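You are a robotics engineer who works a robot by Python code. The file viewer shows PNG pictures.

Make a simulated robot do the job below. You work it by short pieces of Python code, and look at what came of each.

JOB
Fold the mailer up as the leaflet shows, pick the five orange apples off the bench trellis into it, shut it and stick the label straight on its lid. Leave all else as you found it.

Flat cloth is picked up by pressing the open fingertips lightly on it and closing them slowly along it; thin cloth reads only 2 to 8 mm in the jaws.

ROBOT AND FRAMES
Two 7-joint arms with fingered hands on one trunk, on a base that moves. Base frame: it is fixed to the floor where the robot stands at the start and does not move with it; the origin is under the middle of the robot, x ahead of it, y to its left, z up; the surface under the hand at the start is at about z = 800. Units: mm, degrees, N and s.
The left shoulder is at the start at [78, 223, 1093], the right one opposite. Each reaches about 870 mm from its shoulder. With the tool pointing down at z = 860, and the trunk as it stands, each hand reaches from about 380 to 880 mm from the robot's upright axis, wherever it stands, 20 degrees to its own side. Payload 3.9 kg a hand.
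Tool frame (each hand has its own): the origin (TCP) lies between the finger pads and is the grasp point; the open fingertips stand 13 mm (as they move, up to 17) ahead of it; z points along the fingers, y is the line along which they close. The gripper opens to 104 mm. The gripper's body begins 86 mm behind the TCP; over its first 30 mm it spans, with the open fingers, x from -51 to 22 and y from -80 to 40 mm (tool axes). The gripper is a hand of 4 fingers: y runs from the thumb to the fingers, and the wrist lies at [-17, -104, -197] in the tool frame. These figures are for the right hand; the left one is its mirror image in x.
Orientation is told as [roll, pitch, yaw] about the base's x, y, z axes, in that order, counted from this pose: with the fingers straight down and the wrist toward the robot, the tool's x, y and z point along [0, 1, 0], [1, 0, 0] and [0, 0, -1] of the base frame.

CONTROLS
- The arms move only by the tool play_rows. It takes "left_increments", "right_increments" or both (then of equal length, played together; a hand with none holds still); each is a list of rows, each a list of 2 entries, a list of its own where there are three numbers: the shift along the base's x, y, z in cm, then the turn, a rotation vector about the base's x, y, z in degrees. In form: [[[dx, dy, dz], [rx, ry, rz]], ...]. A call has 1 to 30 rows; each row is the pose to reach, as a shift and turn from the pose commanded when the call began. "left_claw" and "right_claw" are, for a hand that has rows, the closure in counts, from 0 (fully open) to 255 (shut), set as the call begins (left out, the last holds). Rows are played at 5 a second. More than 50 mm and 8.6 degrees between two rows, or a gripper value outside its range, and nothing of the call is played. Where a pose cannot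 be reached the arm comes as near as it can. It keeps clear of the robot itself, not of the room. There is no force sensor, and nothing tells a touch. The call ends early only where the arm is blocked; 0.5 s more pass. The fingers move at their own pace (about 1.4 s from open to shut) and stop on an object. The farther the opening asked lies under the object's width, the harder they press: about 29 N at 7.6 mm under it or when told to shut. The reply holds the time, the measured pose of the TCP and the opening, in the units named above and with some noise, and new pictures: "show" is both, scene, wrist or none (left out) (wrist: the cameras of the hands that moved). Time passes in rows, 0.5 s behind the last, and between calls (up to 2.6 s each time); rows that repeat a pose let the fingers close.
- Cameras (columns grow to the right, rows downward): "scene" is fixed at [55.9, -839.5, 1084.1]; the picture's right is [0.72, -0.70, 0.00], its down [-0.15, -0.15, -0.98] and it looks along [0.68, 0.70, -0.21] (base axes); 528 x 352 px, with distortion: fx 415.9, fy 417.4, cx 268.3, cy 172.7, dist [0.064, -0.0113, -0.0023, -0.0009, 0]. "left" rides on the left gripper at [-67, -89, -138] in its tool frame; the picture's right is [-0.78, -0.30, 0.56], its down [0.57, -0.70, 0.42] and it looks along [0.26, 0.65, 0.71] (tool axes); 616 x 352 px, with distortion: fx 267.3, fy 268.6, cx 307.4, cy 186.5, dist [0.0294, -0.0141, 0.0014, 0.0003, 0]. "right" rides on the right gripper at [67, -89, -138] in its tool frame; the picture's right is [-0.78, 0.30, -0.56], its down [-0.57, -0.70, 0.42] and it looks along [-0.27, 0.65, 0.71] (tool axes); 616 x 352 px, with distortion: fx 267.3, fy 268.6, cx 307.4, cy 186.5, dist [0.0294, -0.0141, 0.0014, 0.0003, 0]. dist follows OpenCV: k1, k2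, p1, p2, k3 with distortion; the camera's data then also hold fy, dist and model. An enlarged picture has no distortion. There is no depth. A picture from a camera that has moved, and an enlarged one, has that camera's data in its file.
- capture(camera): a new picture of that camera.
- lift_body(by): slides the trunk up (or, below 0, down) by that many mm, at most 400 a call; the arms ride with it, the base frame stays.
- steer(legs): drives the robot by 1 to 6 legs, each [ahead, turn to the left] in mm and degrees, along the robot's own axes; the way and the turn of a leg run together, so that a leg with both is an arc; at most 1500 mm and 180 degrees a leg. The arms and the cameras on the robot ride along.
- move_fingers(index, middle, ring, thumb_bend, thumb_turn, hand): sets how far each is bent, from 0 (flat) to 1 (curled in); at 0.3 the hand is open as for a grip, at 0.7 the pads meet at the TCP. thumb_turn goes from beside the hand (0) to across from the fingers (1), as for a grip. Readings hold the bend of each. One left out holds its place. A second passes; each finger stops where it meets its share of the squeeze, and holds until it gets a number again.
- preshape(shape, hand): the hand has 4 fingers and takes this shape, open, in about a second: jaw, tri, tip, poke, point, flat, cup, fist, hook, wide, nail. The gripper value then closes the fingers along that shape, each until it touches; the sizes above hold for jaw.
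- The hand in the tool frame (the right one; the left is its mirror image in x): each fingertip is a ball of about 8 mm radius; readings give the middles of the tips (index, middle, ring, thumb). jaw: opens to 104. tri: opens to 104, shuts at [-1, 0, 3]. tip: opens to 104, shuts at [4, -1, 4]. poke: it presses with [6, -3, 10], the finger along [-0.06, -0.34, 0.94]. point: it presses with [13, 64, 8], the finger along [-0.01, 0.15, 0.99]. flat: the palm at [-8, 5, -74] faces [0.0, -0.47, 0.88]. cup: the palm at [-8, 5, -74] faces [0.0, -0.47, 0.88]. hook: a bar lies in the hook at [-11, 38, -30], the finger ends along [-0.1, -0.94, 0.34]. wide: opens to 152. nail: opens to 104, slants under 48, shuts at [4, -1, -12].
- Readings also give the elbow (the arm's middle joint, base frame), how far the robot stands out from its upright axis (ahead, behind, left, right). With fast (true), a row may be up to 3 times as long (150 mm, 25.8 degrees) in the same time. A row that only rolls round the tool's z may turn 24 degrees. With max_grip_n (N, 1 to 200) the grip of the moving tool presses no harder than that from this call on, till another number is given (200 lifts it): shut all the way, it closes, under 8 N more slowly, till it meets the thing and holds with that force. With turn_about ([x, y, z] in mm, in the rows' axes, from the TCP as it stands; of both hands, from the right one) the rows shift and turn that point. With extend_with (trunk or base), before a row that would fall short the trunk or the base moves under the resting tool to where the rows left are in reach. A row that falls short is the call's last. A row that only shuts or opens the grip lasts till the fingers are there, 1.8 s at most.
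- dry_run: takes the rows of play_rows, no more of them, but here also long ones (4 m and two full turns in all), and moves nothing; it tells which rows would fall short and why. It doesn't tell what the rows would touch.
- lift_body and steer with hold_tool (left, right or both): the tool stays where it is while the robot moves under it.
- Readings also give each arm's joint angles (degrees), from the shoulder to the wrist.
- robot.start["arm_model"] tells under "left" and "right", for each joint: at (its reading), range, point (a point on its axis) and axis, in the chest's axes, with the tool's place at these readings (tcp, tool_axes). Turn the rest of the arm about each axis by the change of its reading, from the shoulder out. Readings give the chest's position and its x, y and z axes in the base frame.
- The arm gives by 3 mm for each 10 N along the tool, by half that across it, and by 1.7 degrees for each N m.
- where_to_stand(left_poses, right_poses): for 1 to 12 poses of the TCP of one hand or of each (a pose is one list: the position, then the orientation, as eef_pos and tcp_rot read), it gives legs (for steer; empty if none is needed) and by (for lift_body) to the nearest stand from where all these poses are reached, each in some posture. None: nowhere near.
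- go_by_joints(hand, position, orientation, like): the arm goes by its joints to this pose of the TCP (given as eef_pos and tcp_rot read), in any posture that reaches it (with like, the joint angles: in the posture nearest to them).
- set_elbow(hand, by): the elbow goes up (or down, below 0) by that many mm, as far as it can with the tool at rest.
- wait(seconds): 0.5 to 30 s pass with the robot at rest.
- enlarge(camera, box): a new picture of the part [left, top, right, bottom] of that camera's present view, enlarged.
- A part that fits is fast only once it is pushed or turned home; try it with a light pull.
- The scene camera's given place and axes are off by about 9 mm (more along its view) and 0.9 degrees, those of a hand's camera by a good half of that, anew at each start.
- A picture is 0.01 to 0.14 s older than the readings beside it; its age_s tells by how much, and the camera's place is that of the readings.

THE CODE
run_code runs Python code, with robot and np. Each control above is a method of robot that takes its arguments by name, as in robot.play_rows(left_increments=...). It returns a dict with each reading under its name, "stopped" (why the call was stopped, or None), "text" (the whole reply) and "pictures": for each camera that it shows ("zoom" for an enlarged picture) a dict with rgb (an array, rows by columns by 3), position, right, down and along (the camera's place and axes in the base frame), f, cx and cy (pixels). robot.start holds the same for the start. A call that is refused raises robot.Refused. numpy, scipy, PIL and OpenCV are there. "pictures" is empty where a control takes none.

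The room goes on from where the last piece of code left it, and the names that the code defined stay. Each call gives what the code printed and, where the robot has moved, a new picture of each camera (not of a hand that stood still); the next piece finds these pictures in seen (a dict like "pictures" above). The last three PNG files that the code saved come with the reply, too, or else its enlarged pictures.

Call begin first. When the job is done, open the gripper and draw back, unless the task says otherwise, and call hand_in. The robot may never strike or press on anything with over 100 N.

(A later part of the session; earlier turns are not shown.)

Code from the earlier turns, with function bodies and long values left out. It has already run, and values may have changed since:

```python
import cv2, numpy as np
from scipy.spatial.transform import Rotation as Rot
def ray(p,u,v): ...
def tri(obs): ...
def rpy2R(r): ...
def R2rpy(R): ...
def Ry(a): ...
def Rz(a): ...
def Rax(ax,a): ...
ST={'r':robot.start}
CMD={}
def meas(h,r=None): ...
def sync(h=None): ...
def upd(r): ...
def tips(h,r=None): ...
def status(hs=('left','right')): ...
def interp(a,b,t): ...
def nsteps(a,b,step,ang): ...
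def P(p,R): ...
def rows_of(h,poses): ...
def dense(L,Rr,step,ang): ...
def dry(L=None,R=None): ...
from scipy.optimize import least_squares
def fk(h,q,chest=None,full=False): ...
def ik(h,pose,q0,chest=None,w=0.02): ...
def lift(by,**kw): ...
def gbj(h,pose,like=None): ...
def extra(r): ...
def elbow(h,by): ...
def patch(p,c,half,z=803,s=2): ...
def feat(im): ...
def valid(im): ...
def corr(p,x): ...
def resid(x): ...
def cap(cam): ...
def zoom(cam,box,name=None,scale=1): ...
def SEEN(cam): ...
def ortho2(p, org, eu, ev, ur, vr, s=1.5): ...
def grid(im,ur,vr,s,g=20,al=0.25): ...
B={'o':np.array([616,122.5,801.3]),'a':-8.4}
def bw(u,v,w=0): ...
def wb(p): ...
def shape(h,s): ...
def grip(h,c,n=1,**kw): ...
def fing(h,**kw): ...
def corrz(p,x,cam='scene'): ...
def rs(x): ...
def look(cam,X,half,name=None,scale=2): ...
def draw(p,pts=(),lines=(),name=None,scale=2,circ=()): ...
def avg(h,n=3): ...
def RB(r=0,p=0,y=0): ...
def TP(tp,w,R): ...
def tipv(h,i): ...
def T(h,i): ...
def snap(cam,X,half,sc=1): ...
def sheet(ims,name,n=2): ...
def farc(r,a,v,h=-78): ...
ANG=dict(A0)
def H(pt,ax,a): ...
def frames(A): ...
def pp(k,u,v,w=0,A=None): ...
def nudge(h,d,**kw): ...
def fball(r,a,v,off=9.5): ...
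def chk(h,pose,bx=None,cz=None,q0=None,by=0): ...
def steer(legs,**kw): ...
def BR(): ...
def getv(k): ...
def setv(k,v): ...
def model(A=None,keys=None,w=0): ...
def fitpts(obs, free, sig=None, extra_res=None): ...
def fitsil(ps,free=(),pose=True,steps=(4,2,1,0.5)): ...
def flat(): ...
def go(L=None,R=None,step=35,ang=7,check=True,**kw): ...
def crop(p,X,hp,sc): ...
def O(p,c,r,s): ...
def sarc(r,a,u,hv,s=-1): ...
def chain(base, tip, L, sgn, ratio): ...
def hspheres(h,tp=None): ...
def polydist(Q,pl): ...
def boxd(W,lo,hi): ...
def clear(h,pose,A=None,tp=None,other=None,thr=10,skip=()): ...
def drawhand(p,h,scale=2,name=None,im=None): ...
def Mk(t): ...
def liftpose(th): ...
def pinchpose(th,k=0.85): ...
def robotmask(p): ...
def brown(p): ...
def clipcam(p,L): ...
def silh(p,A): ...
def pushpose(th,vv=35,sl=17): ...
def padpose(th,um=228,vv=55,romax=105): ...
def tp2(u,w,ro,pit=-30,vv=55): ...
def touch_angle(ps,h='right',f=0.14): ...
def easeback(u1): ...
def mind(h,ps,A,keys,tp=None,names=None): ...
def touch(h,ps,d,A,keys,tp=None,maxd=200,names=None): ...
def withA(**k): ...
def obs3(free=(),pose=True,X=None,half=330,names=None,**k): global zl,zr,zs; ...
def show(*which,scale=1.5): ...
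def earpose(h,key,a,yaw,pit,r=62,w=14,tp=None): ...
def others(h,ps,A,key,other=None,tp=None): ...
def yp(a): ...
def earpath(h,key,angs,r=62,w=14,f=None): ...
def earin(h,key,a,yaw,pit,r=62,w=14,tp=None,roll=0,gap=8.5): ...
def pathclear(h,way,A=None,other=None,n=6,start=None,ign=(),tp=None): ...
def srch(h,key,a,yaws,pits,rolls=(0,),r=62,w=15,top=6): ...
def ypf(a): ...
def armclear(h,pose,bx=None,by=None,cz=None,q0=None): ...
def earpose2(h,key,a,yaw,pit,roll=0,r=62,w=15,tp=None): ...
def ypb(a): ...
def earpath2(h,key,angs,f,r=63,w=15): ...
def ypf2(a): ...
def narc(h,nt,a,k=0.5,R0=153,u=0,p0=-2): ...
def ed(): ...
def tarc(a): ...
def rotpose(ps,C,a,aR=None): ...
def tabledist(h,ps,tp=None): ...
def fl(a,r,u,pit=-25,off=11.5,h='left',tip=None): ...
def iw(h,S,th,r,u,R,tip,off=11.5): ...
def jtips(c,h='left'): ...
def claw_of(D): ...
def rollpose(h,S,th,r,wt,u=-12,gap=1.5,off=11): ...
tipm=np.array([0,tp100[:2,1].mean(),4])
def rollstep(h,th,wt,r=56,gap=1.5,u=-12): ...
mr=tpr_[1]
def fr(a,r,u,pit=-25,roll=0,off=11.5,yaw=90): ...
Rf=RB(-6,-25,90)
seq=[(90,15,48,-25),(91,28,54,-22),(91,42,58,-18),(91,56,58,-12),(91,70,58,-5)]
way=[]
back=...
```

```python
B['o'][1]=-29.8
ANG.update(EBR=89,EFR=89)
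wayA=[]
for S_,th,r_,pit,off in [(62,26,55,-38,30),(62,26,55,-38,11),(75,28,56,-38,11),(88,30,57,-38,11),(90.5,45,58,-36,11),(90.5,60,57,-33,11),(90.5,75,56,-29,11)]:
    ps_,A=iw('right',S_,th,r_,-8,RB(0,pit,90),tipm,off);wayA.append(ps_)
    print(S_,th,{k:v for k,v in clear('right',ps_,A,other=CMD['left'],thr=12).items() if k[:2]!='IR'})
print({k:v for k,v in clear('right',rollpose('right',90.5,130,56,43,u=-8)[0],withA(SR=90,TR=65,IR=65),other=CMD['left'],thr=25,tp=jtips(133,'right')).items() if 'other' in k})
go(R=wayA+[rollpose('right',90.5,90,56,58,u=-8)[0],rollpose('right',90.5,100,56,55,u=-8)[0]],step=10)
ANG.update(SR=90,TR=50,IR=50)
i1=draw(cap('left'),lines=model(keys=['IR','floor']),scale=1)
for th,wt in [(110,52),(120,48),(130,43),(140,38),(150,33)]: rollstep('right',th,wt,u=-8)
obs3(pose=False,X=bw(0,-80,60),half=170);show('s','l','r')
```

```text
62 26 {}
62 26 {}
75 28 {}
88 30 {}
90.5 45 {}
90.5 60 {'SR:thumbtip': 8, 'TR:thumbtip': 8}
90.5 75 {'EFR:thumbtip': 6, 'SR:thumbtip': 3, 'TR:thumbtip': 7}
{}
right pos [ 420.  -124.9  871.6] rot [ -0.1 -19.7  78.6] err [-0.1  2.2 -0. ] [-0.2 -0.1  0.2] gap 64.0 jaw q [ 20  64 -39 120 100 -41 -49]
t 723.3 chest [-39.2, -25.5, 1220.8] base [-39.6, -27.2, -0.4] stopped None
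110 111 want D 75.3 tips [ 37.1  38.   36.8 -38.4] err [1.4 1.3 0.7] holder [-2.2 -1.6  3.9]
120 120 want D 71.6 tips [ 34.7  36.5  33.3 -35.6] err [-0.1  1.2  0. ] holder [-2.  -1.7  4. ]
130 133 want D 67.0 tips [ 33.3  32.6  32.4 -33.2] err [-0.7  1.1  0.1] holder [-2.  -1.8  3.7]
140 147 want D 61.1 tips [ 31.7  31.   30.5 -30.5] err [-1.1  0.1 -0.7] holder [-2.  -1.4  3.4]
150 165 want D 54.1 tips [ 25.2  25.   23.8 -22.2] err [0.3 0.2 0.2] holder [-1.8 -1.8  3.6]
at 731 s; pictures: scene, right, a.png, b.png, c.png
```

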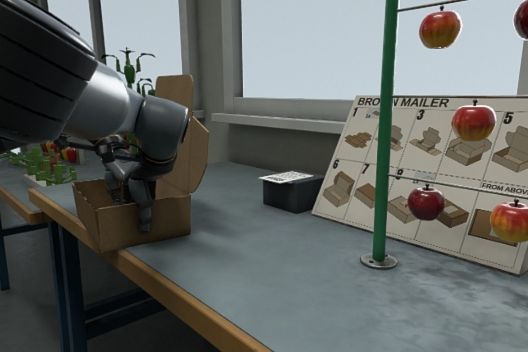

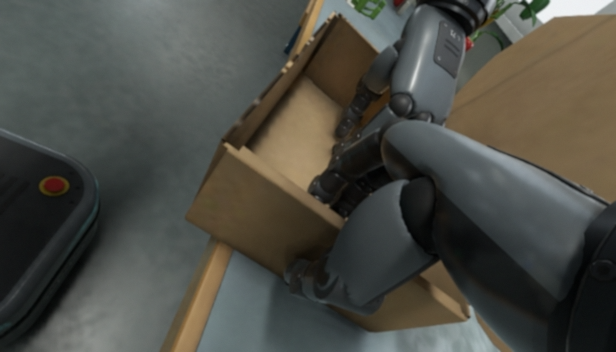

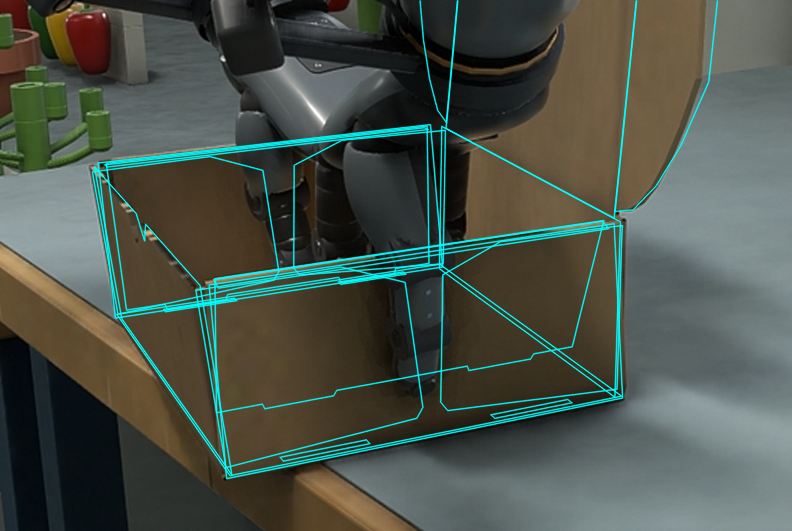

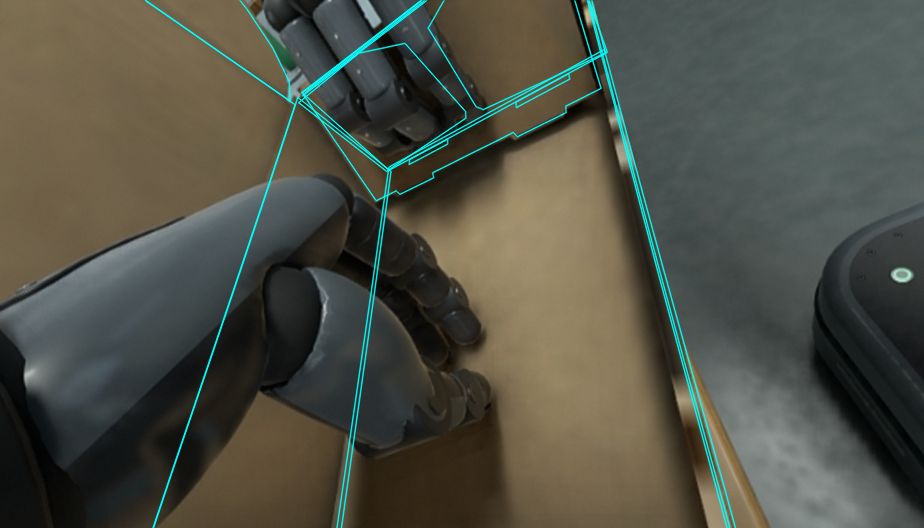

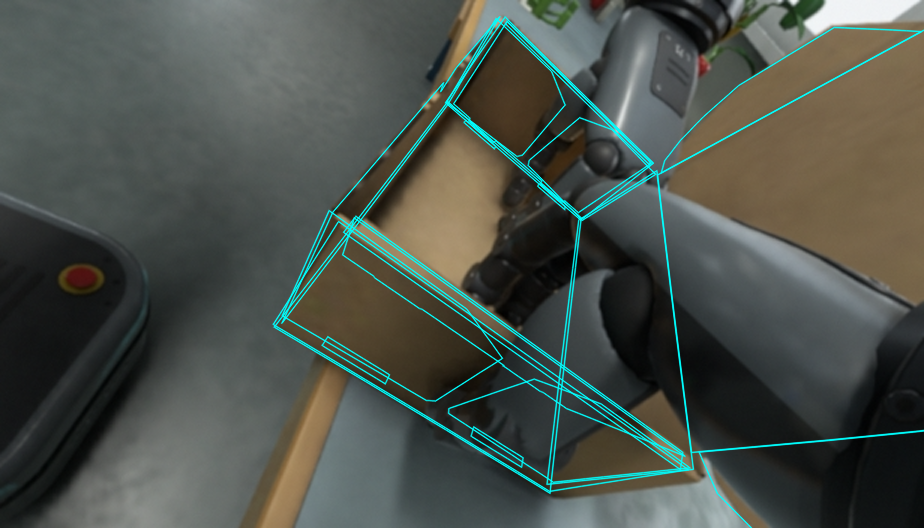

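```python
ims=[]
for th,wt in [(158,29),(166,26),(173,24),(180,22)]:
    rollstep('right',th,wt,gap=0.5,u=-8)
ims.append(draw(look('left',bw(0,-115,5),110),scale=1))
grip('right',255,3)
ims.append(draw(look('left',bw(0,-115,5),110),scale=1))
grip('right',170,2)
go(R=P(bw(-8,-122,120),RB(0,0,90)),step=20)
go(R=P(bw(-20,-200,150),RB(0,-10,85)),step=30)
ANG.update(SR=88,TR=91,IR=91)
z=look('left',bw(0,-115,25),110);ims.append(draw(z,scale=1));ims.append(draw(z,lines=model(),scale=1))
ims.append(draw(look('left',bw(-43,-119,0),35),scale=1));ims.append(draw(look('left',bw(43,-119,0),35),scale=1))
sheet(ims,'a.png')
```

```text
158 182 want D 46.7 tips [ 20.9  21.   20.5 -19.5] err [ 0.3 -0.3 -0.7] holder [-1.9 -2.   3.7]
166 198 want D 39.7 tips [ 21.1  21.2  19.8 -17.1] err [0.1 0.9 0.4] holder [-0.9 -1.8  3.1]
173 213 want D 33.2 tips [ 17.8  18.5  17.4 -13.3] err [0.3 1.9 0.9] holder [-1.7 -1.4  3.5]
180 227 want D 26.5 tips [12.7 13.4 13.8 -7.6] err [-0.6 -0.2  1.4] holder [-0.1 -2.8  4.4]
right 255 [[7.9, 12.3, 3.3], [-11.2, 13.2, 2.9], [-30.7, 13.8, -1.8], [0.2, -7.6, -0.5]] [0.68, 0.67, 0.67, 0.66, 1.0] 12.2 {}
right 170 [[9.5, 24.6, 3.8], [-10.8, 26.0, 4.0], [-31.7, 24.8, -0.9], [0.0, -26.3, 2.7]] [0.57, 0.57, 0.57, 0.57, 1.0] 33.4 {}
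right pos [ 416.4 -147.1  919.5] rot [ 0.1  0.3 78.3] err [ 0.5  0.6 -2. ] [-0.3  0.2 -0.1] gap 32.8 jaw q [ 33  69 -45 128  85 -56 -23]
t 742.7 chest [-39.2, -25.2, 1219.2] base [-39.6, -27.2, -0.4] stopped None
right pos [ 388.9 -219.6  950.9] rot [ 0.3 -9.9 73.3] err [ 0.5  2.1 -0.6] [-0.   0.3 -0. ] gap 32.8 jaw q [ 13  90 -24 132 112 -42 -43]
t 743.8 chest [-38.9, -25.2, 1219.2] base [-39.6, -27.2, -0.4] stopped None
at 744 s; pictures: scene, right, a.png
```

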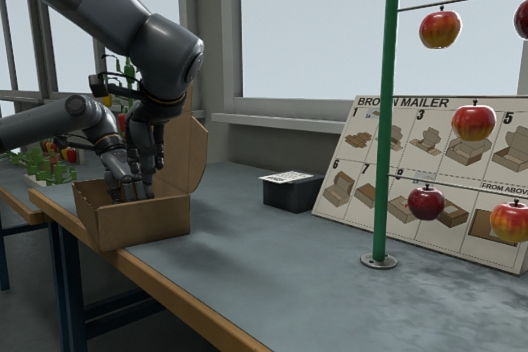

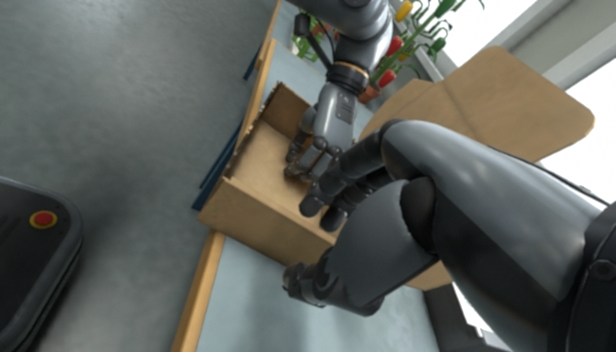

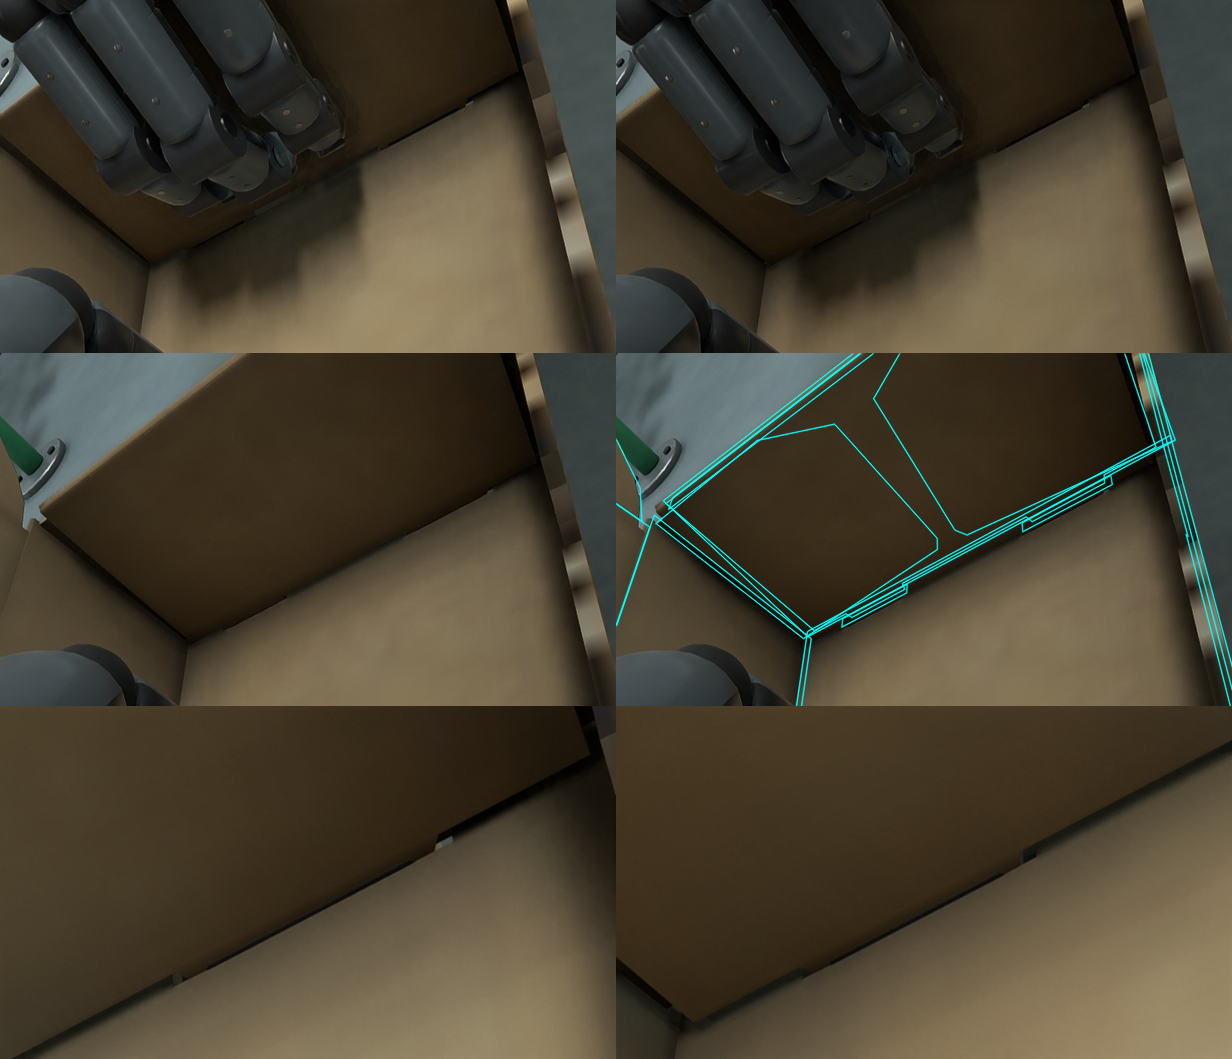

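```python
zoom('scene',[310,150,400,222],'a.png',2)
zoom('scene',[380,165,528,264],'b.png',2)
zoom('scene',[340,90,528,175],'c.png',2)
```

```text
at 744 s; pictures: a.png, b.png, c.png
```

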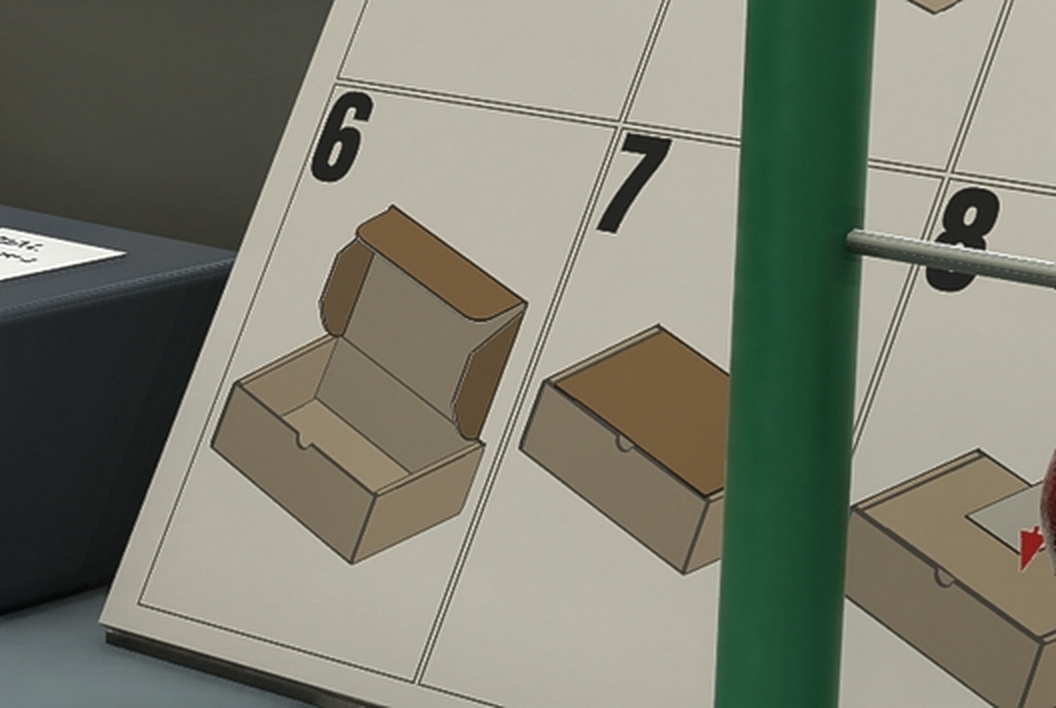

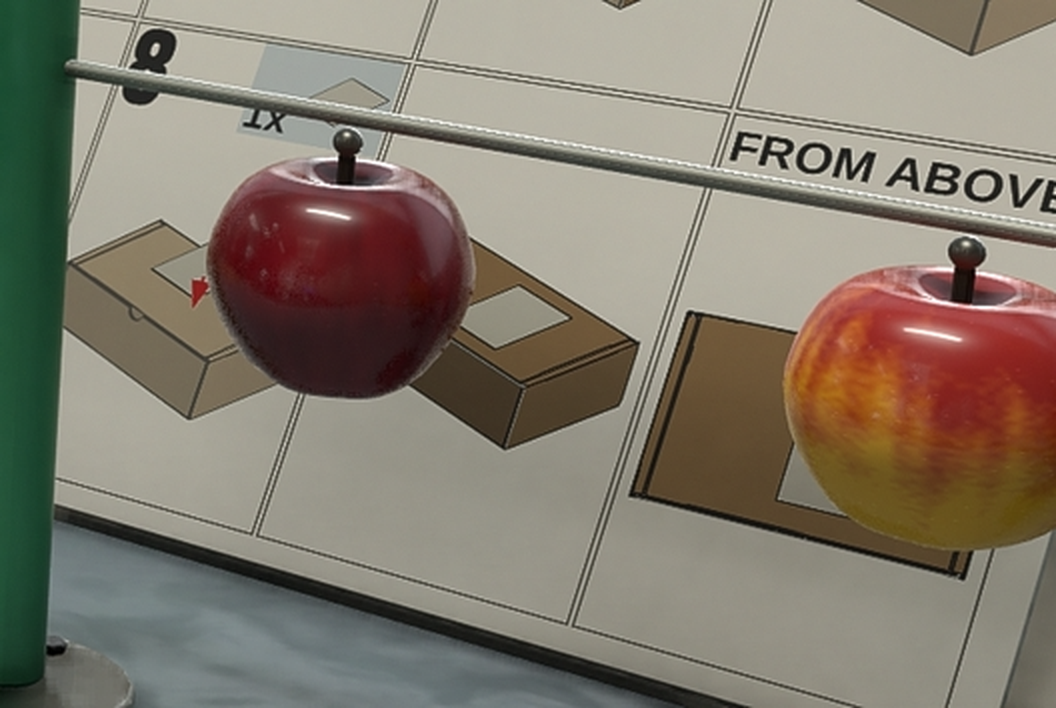

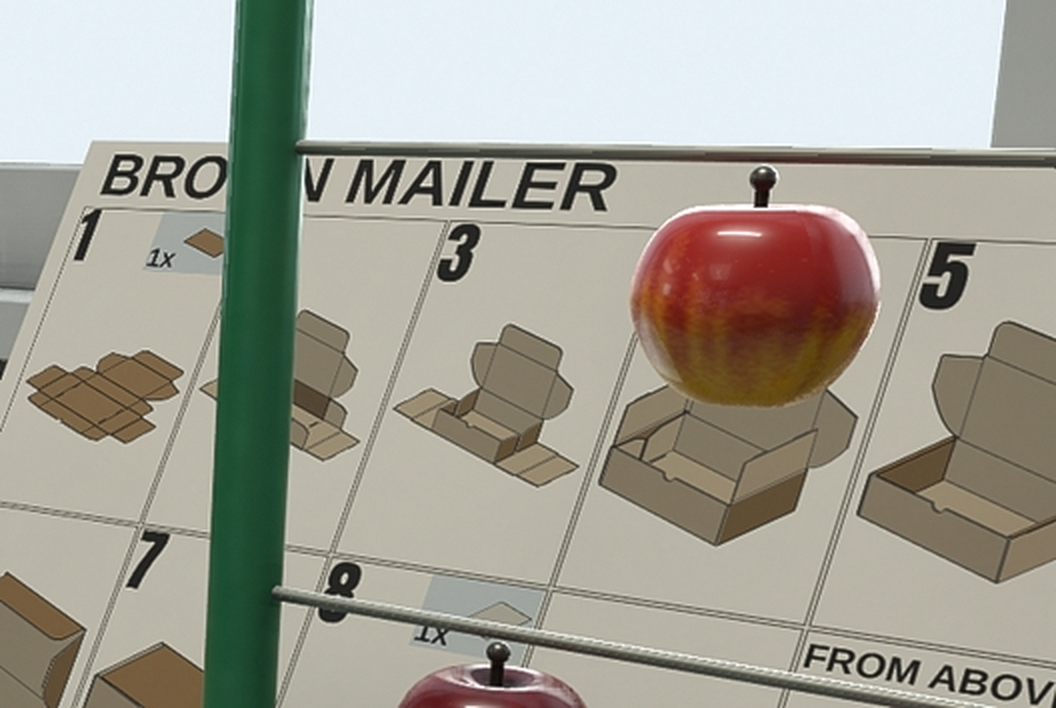

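```python
go(R=[P(bw(-8,-124,125),RB(0,0,90)),P(bw(-8,-123.5,32),RB(0,0,90))],step=22)
grip('right',255,3)
go(L=[P(bw(0,45,60),RB(0,0,-65)),P(bw(-5,60,130),RB(0,0,-65)),P([430,300,960],[0,-10,-60])],step=30)
def carry(h,o,a):
    p,R=CMD[h];M=Rot.from_euler('z',a-B['a'],degrees=True).as_matrix()
    return (np.array(o,float)+M@(p-B['o']),M@R)
tgt=carry('right',[500,-10,801.5],-1.0)
go(R=tgt,step=8,ang=2)
B['o']=np.array([500,-10,801.5]);B['a']=-1.0
grip('right',160,2)
nudge('right',[0,0,95],step=20,quiet=True)
go(R=P([430,-330,980],[0,-15,60]),step=30)
obs3(['F','Bk','Lid','DR','DL'],pose=True);show('s','l','r')
```

```text
right pos [ 417.3 -147.6  835.5] rot [ 0.   0.2 78.6] err [1.7 1.6 2. ] [-0.2  0.   0.2] gap 32.8 jaw q [ 29  63 -52 120  77 -50 -29]
t 746.1 chest [-40.3, -24.7, 1220.2] base [-39.6, -27.2, -0.4] stopped None
right 255 [[8.4, 10.7, 2.3], [-11.6, 12.3, 3.4], [-30.9, 11.9, 0.6], [-0.3, -7.7, 2.0]] [0.69, 0.67, 0.67, 0.69, 1.0] 7.1 {}
left pos [426.  298.1 964.3] rot [  0.2 -10.3 -60. ] err [-4.  -1.9  4.3] [-0.2 -0.3  0. ] gap 11.8 jaw q [  1  31  22 120  77 -98 -44]
t 751.6 chest [-38.4, -25.6, 1218.7] base [-39.6, -27.2, -0.4] stopped None
right pos [ 488.  -132.1  834.2] rot [ 0.4 -0.1 89.2] err [-1.8  1.2  0.7] [0.1 0.4 0.2] gap 6.2 jaw q [ 41  50 -52  98  90 -60 -49]
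t 753.9 chest [-38.5, -25.7, 1218.8] base [-39.6, -27.2, -0.4] stopped None
right 160 [[8.8, 27.1, 3.8], [-11.0, 26.5, 1.8], [-31.4, 27.4, 0.5], [0.2, -28.5, 3.5]] [0.55, 0.56, 0.55, 0.55, 1.0] 37.8 {}
right pos [ 431.4 -330.   981.3] rot [  0. -15.  60.] err [1.4 0.  1.3] [ 0. -0.  0.] gap 37.8 jaw q [ -6 101  -4 117 142 -40 -63]
t 760.0 chest [-39.4, -25.4, 1216.9] base [-39.6, -27.2, -0.4] stopped None
{'x': 510.0, 'y': -9.0, 'a': -6.3, 'F': 85.2, 'Bk': 85.5, 'Lid': 0.2, 'DR': -1.8, 'DL': 3.0}
at 760 s; pictures: scene, right, left, a.png, b.png, c.png
```

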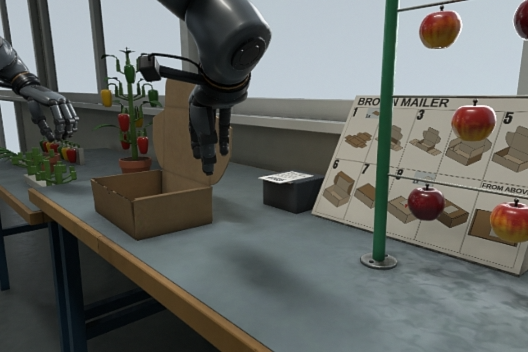

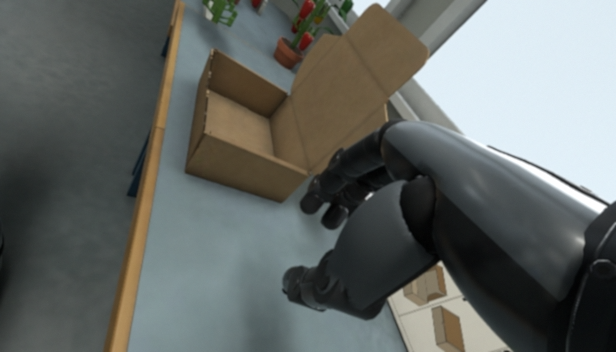

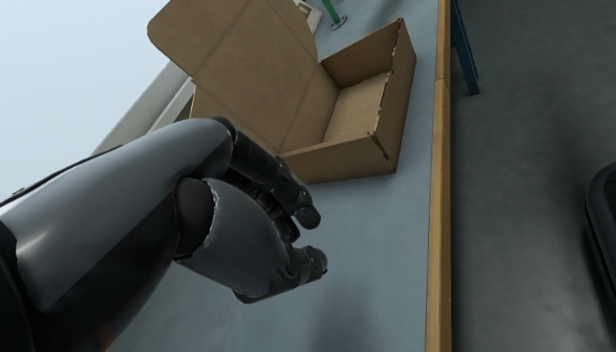

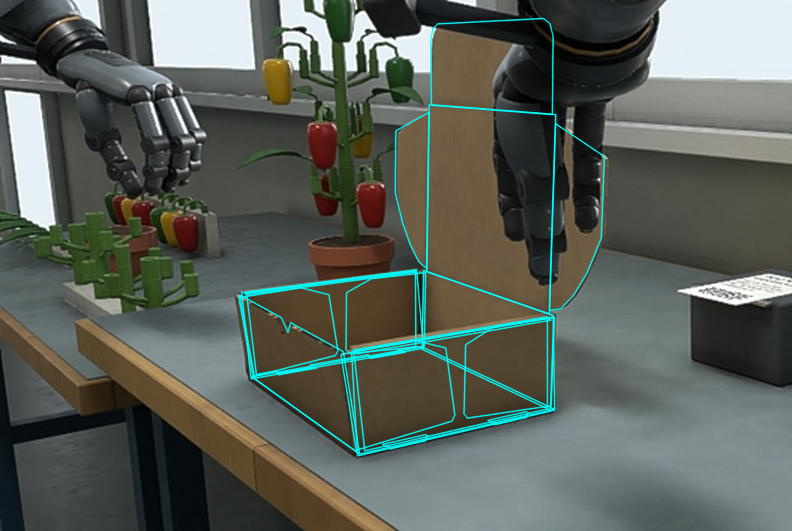

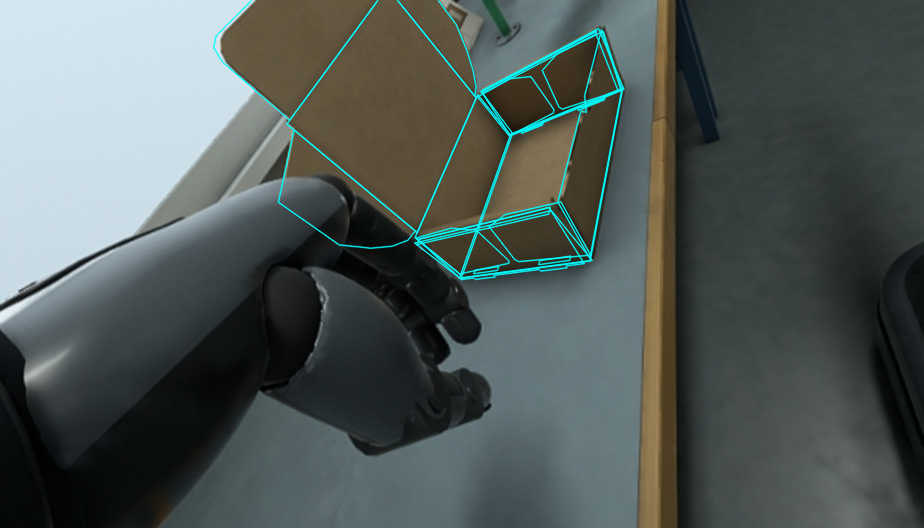

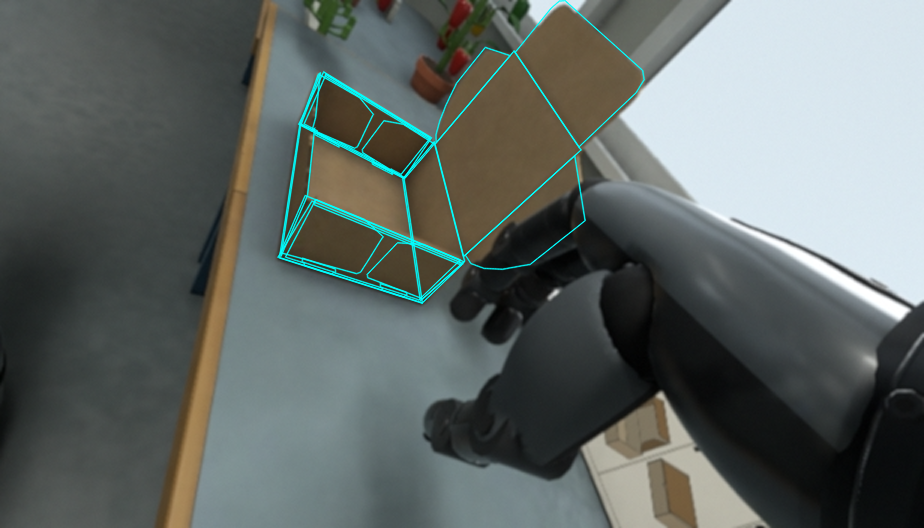

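```python
print(ST['r']['stands out'])
def campose(h,campos,target,px=None,roll=0):
    m=1 if h=='right' else -1
    c=np.array([67*m,-89,-138.]);al=np.array([-0.27*m,0.65,0.71]);ri=np.array([-0.78,0.30*m,-0.56*m]);dn=np.array([-0.57*m,-0.70,0.42])
    px=px or ((220,130) if h=='right' else (396,130))
    d=al+ri*(px[0]-307)/267+dn*(px[1]-186)/268;d/=np.linalg.norm(d)
    t=np.array(target,float)-campos;t/=np.linalg.norm(t)
    s=least_squares(lambda x:rpy2R([roll,x[0],x[1]])@d-t,[-30,np.degrees(np.arctan2(t[1],t[0]))])
    R=rpy2R([roll,*s.x]);return (np.array(campos,float)-R@c,R)
for cp in ([230,-520,1100],[250,-420,1200],[200,-620,1150],[300,-330,1100]):
    ps_=campose('right',cp,[630,-760,1100],roll=20);print(ps_[0].round(),R2rpy(ps_[1]).round(),chk('right',ps_))
```

```text
[537.0, 240.0, 503.0, 578.0]
[ 325. -664. 1058.] [ 20. -46. -51.] q [ -8.   3.  56. 132.  33. -47.  -3.] e 0 0 elbow [   1. -287.  930.] wrist [ 134. -559. 1107.]
[ 309. -569. 1123.] [ 20. -34. -63.] q [ 160.   38.  115.  143.  -34.  -58. -133.] e 0 0 elbow [ 137. -290. 1522.] wrist [ 150. -442. 1213.]
[ 320. -735. 1088.] [ 20. -39. -39.] q [-39.  42.  56. 113.  73. -33.   4.] e 0 0 elbow [-130. -445. 1066.] wrist [ 116. -679. 1161.]
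[ 336. -499. 1058.] [ 20. -46. -73.] q [-34.  17.   2. 142. -56. -64.  81.] e 0 0 elbow [-120. -323.  975.] wrist [ 197. -331. 1107.]
at 760 s; pictures: none, as the robot has not moved
```

```python
AV=[]
for cp,nm in (([330,-380,1120],'a.png'),([230,-660,1120],'b.png')):
    ps_=campose('right',cp,[630,-760,1100],roll=20)
    try: go(R=ps_,step=40,ang=8)
    except RuntimeError as e: print(e); gbj('right',ps_)
    p=cap('right');AV.append(p);draw(p,name=nm,scale=2)
sc=cap('scene');draw(sc,name='c.png',scale=2)
```

```text
right pos [ 369.  -546.2 1070.9] rot [ 20.3 -43.5 -72.2] err [ 1.8 -0.1  0.7] [-0.  -0.2  0.1] gap 37.8 jaw q [-20  10  13 136 -43 -59  65]
t 764.2 chest [-39.6, -25.8, 1219.6] base [-39.6, -27.2, -0.4] stopped None
right pos [ 360.8 -770.8 1070.8] rot [ 19.8 -43.1 -34.2] err [ 0.2 -2.2  1.9] [-0.2 -0.   0.1] gap 37.8 jaw q [-58  70  36  92  40  13  57]
t 765.9 chest [-39.8, -27.3, 1217.9] base [-39.6, -27.2, -0.4] stopped None
at 766 s; pictures: scene, right, a.png, b.png, c.png
```

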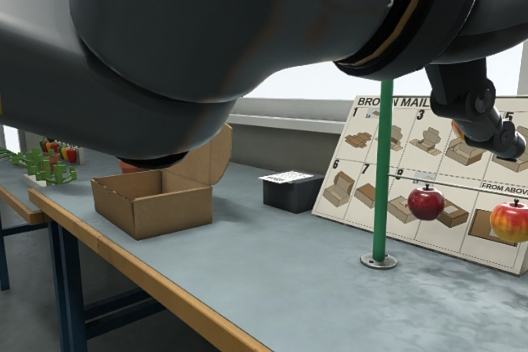

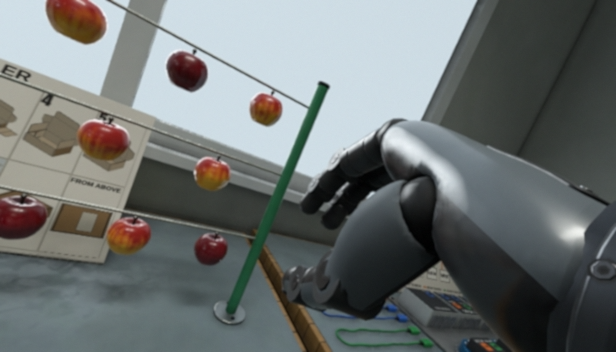

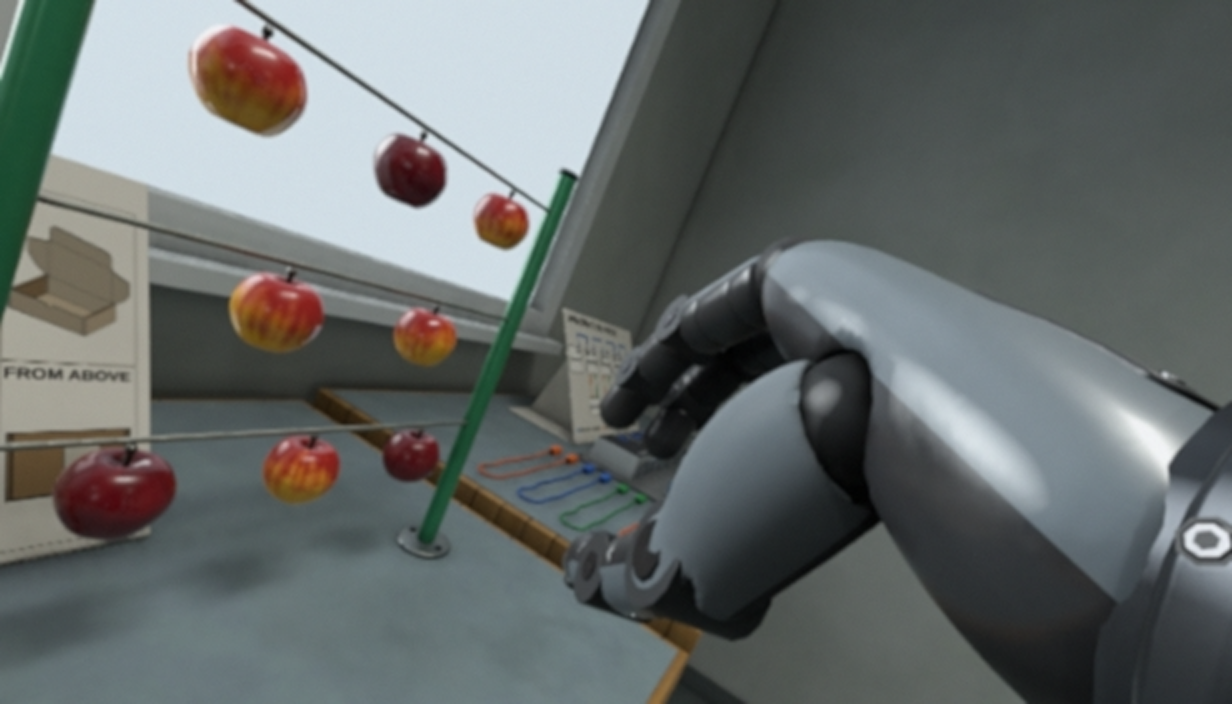

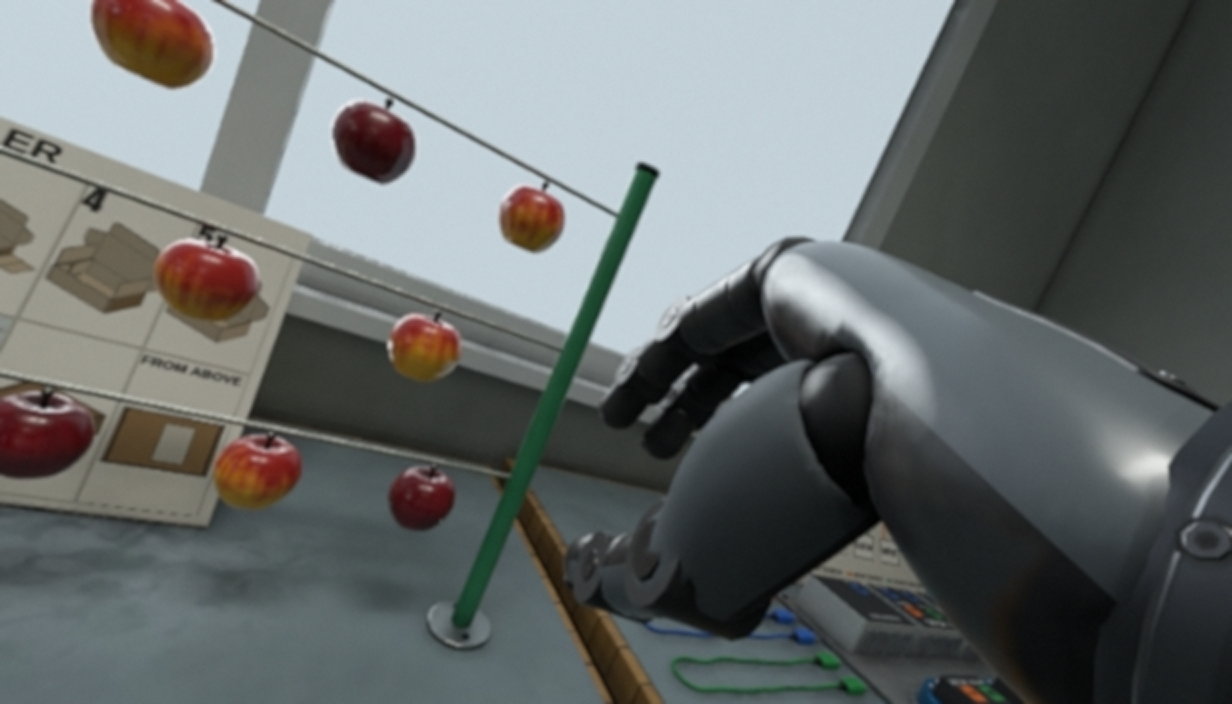

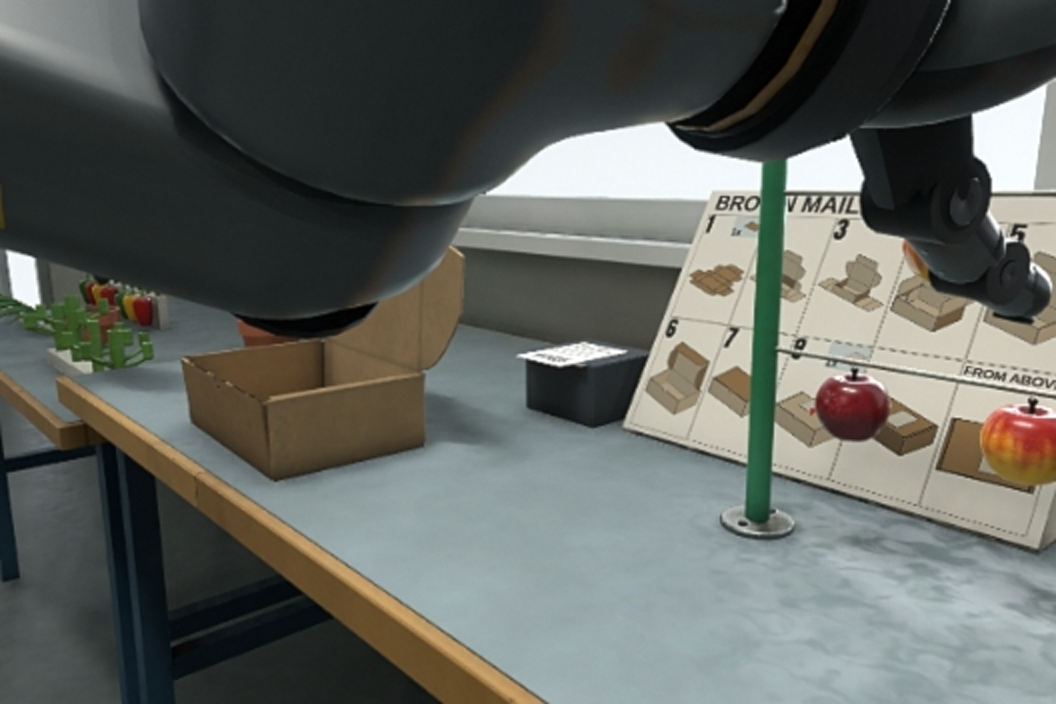

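```python
A0,A1=AV
obs={'T1':((247,80),(152,32)),'T2':((410,170),(374,141)),'T3':((501,221),(532,219)),
     'M1':((277,312),(207,278)),'M2':((425,336),(424,347)),
     'B1':((115,492),(35,434)),'B2':((301,469),(258,470)),'B3':((412,456),(421,497))}
knob={'T2':((424,135),(389,103)),'T3':((513,193),(546,186)),'M1':((291,272),(221,238)),'M2':((437,310),(438,316)),'B1':((131,451),(47,395)),'B2':((314,439),(270,436)),'B3':((421,433),(432,470))}
AP={};KN={}
for k,(a,b) in obs.items():
    X,res=tri([O(A0,*a,2),O(A1,*b,2)]);AP[k]=X
    s=''
    if k in knob:
        K,r2=tri([O(A0,*knob[k][0],2),O(A1,*knob[k][1],2)]);KN[k]=K;s=f'knob {K.round()} {np.round(r2,1)}'
    print(k,X.round(),np.round(res,1),s)
print('far post base',tri([O(A0,424,543,2),O(A1,458,625,2)]),'top',tri([O(A0,569,173,2),O(A1,648,169,2)]))
z=zoom('right',[40,170,135,250],'a.png',2)
z2=zoom('right',[0,120,160,260],'b.png',2)
```

```text
T1 [ 644. -578. 1158.] [1.1 1.1] 
T2 [ 636. -693. 1157.] [0.7 0.7] knob [ 635. -694. 1184.] [0.2 0.2]
T3 [ 629. -808. 1157.] [0.5 0.5] knob [ 628. -809. 1184.] [0. 0.]
M1 [ 639. -633. 1038.] [1.4 1.4] knob [ 639. -634. 1065.] [0.9 0.9]
M2 [ 631. -767. 1037.] [0.7 0.7] knob [ 630. -768. 1063.] [0.9 0.9]
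B1 [ 644. -579.  918.] [1.3 1.3] knob [ 642. -579.  944.] [1. 1.]
B2 [ 636. -693.  918.] [1.4 1.4] knob [ 634. -692.  945.] [1.8 1.8]
B3 [ 627. -805.  919.] [1.4 1.4] knob [ 627. -806.  944.] [1.4 1.4]
far post base (array([ 622.9, -879. ,  804.9]), [np.float64(1.2136891964967154), np.float64(1.2136891964965504)]) top (array([ 625. , -882.3, 1233.6]), [np.float64(0.17085846297578458), np.float64(0.17085846297558796)])
at 766 s; pictures: a.png, b.png
```

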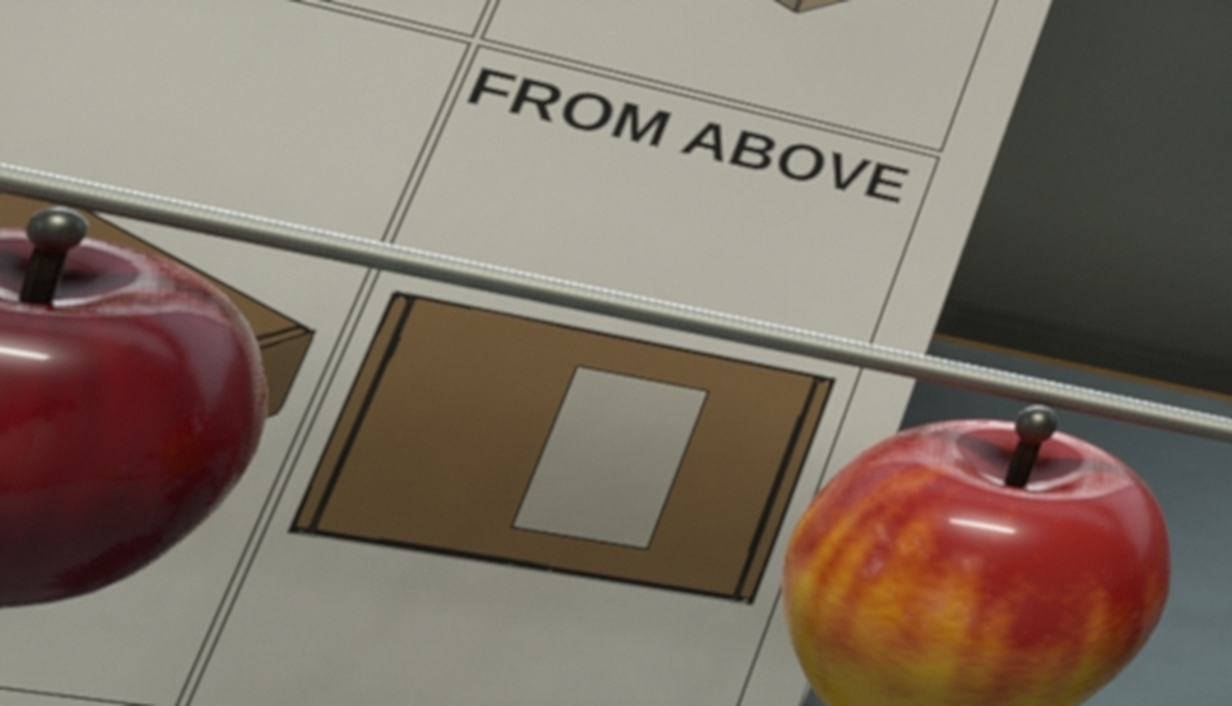

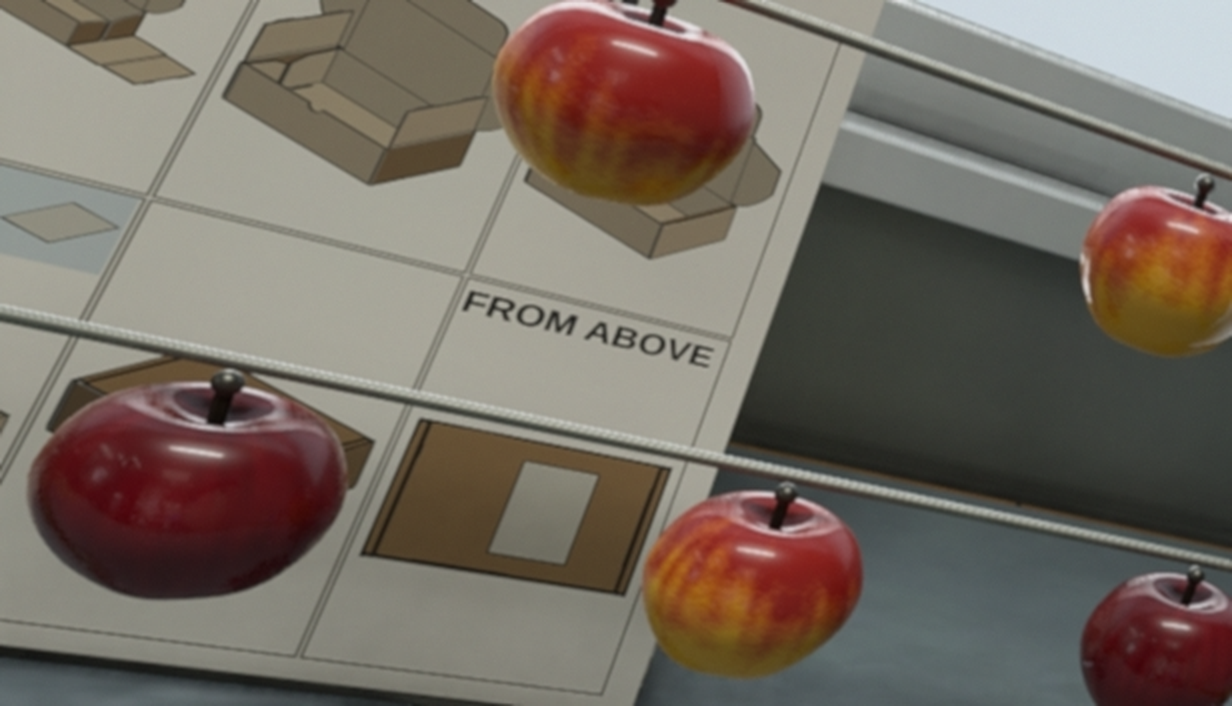

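```python
Hm=cv2.getPerspectiveTransform(np.float32([(396,293),(834,379),(751,602),(291,531)]),np.float32([(82.5,127.5),(82.5,-127.5),(-82.5,-127.5),(-82.5,127.5)]))
Lp=cv2.perspectiveTransform(np.float32([[(578,365),(708,390),(648,549),(513,527),(550,568)]]),Hm)[0];print(Lp.round(1),Lp[:4].mean(0))
# apple size
def wid(p,a,b,X):
    o,d1=ray(*O(p,*a,2));o,d2=ray(*O(p,*b,2));return np.linalg.norm(X-o)*np.arccos(d1@d2)
print('B2 w',wid(z2,(642,585),(862,570),AP['B2']),'h',wid(z2,(780,492),(735,677),AP['B2']))
print('M1 w',wid(z2,(495,80),(757,110),AP['M1']))
print('T3 w',wid(A1,(500,210),(564,226),AP['T3']),'h',wid(A1,(541,187),(523,251),AP['T3']))
print('M2 w',wid(A1,(389,338),(460,352),AP['M2']))
WIREZ=[950,1070,1190]
```

```text
[[ 57.9  18.2]
 [ 57.7 -57.9]
 [-57.7 -59. ]
 [-57.5  17.5]
 [-80.6 -10.6]] [  0.1 -20.3]
B2 w 50.850013208276565 h 50.75480760644369
M1 w 51.20133791231484
T3 w 49.0647510418718 h 49.137025715366995
M2 w 50.66345607391664
at 766 s; pictures: none, as the robot has not moved
```

```python
ORG=['B2','M1','M2','T1','T3']
def Rhs(yaw,down):
    R0=np.array([[0,0,1],[0,-1,0],[1,0,0.]])  # columns x=+z,y=-y,z=+x
    return Rot.from_euler('z',yaw,degrees=True).as_matrix()@Rot.from_euler('y',down,degrees=True).as_matrix()@R0
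for k in ORG:
    for yaw,dn in [(-3,15),(-15,20),(-15,60)]:
        ps_=(AP[k],Rhs(yaw,dn))
        print(k,yaw,dn,chk('right',ps_,bx=70,by=-27,q0=[20,40,0,90,60,0,0]))
for v_ in (-60,0,60):
  for yaw in (0,45,90): print(v_,yaw,chk('right',P(bw(0,v_,28),RB(0,0,yaw)),bx=70,by=-27,q0=[40,60,-60,120,50,-40,10]))
print(R2rpy(Rhs(-15,20)),R2rpy(Rhs(-15,60)),R2rpy(Rhs(-15,90)))
```

```text
B2 -3 15 q [ 27.   0.  63.  85.  15. -26.  43.] e 0 0 elbow [ 288. -268.  966.] wrist [ 448. -578.  953.]
B2 -15 20 q [ 53.  -6.  91.  85.  -5. -21.  30.] e 0 0 elbow [ 377. -218. 1041.] wrist [ 479. -542.  970.]
B2 -15 60 q [ 18.  32.  16.  75. -12. -74.  99.] e 0 0 elbow [ 256. -406. 1000.] wrist [ 554. -563. 1080.]
M1 -3 15 q [ 32.  -9.  58. 105.  -6. -40.  58.] e 0 0 elbow [ 305. -218.  977.] wrist [ 451. -519. 1072.]
M1 -15 20 q [ 49. -16.  71. 102. -34. -33.  64.] e 0 0 elbow [ 354. -169. 1030.] wrist [ 482. -483. 1089.]
M1 -15 60 q [ 24.  32.  16.  90. -14. -94.  93.] e 0 0 elbow [ 285. -399. 1012.] wrist [ 557. -503. 1200.]
M2 -3 15 q [ 27.  17.  57.  84.  10. -37.  59.] e 0 0 elbow [ 292. -349.  988.] wrist [ 443. -652. 1072.]
M2 -15 20 q [ 42.   9.  68.  82. -19. -35.  64.] e 0 0 elbow [ 355. -299. 1021.] wrist [ 474. -617. 1089.]
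M2 -15 60 q [ 25.  50.  14.  69.   4. -79.  93.] e 0 0 elbow [ 272. -468. 1074.] wrist [ 549. -637. 1199.]
T1 -3 15 q [ 33.  -6.  43. 116. -21. -56.  73.] e 0 0 elbow [ 316. -225.  984.] wrist [ 455. -464. 1193.]
T1 -15 20 q [ 31.  -2.  34. 111. -41. -61.  92.] e 0 0 elbow [ 312. -240.  980.] wrist [ 487. -428. 1209.]
T1 -15 60 q [  37.   36.   12.   94.  -14. -111.   90.] e 0 0 elbow [ 337. -403. 1060.] wrist [ 562. -448. 1320.]
T3 -3 15 q [ 29.  34.  50.  80.  12. -47.  70.] e 0 0 elbow [ 292. -420. 1034.] wrist [ 441. -694. 1191.]
T3 -15 20 q [ 36.  29.  50.  79. -13. -50.  81.] e 0 0 elbow [ 326. -393. 1040.] wrist [ 472. -658. 1208.]
T3 -15 60 q [ 39.  66.   3.  58.  18. -82.  89.] e 0 0 elbow [ 290. -498. 1165.] wrist [ 547. -678. 1319.]
-60 0 q [ 19.  34. -65. 121.  -6. -89.  80.] e 0 0 elbow [ 248. -384.  982.] wrist [ 398.  -74. 1026.]
-60 45 q [ 22.  50. -62. 126.  18. -58.  40.] e 0 0 elbow [ 255. -448. 1035.] wrist [ 432. -147. 1026.]
-60 90 q [ 42.  57. -68. 121.  70. -45. -19.] e 0 0 elbow [ 317. -459. 1107.] wrist [ 509. -174. 1026.]
0 0 q [ 25.  24. -69. 113.  -5. -93.  83.] e 0 0 elbow [ 280. -335.  975.] wrist [ 404.  -14. 1026.]
0 45 q [ 28.  39. -67. 120.  16. -63.  44.] e 0 0 elbow [ 287. -402. 1015.] wrist [ 439.  -87. 1026.]
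0 90 q [ 46.  47. -71. 116.  64. -47. -11.] e 0 0 elbow [ 347. -418. 1089.] wrist [ 515. -115. 1026.]
60 0 q [ 32.  15. -73. 104.  -3. -94.  86.] e 0 0 elbow [ 308. -283.  979.] wrist [ 411.   45. 1026.]
60 45 q [ 33.  29. -70. 112.  14. -66.  47.] e 0 0 elbow [ 316. -351. 1005.] wrist [ 446.  -28. 1026.]
60 90 q [ 49.  37. -73. 109.  61. -48.  -6.] e 0 0 elbow [ 372. -370. 1076.] wrist [ 522.  -55. 1026.]
[  70.    0. -105.] [  30.    0. -105.] [   0.    0. -105.]
at 766 s; pictures: none, as the robot has not moved
```

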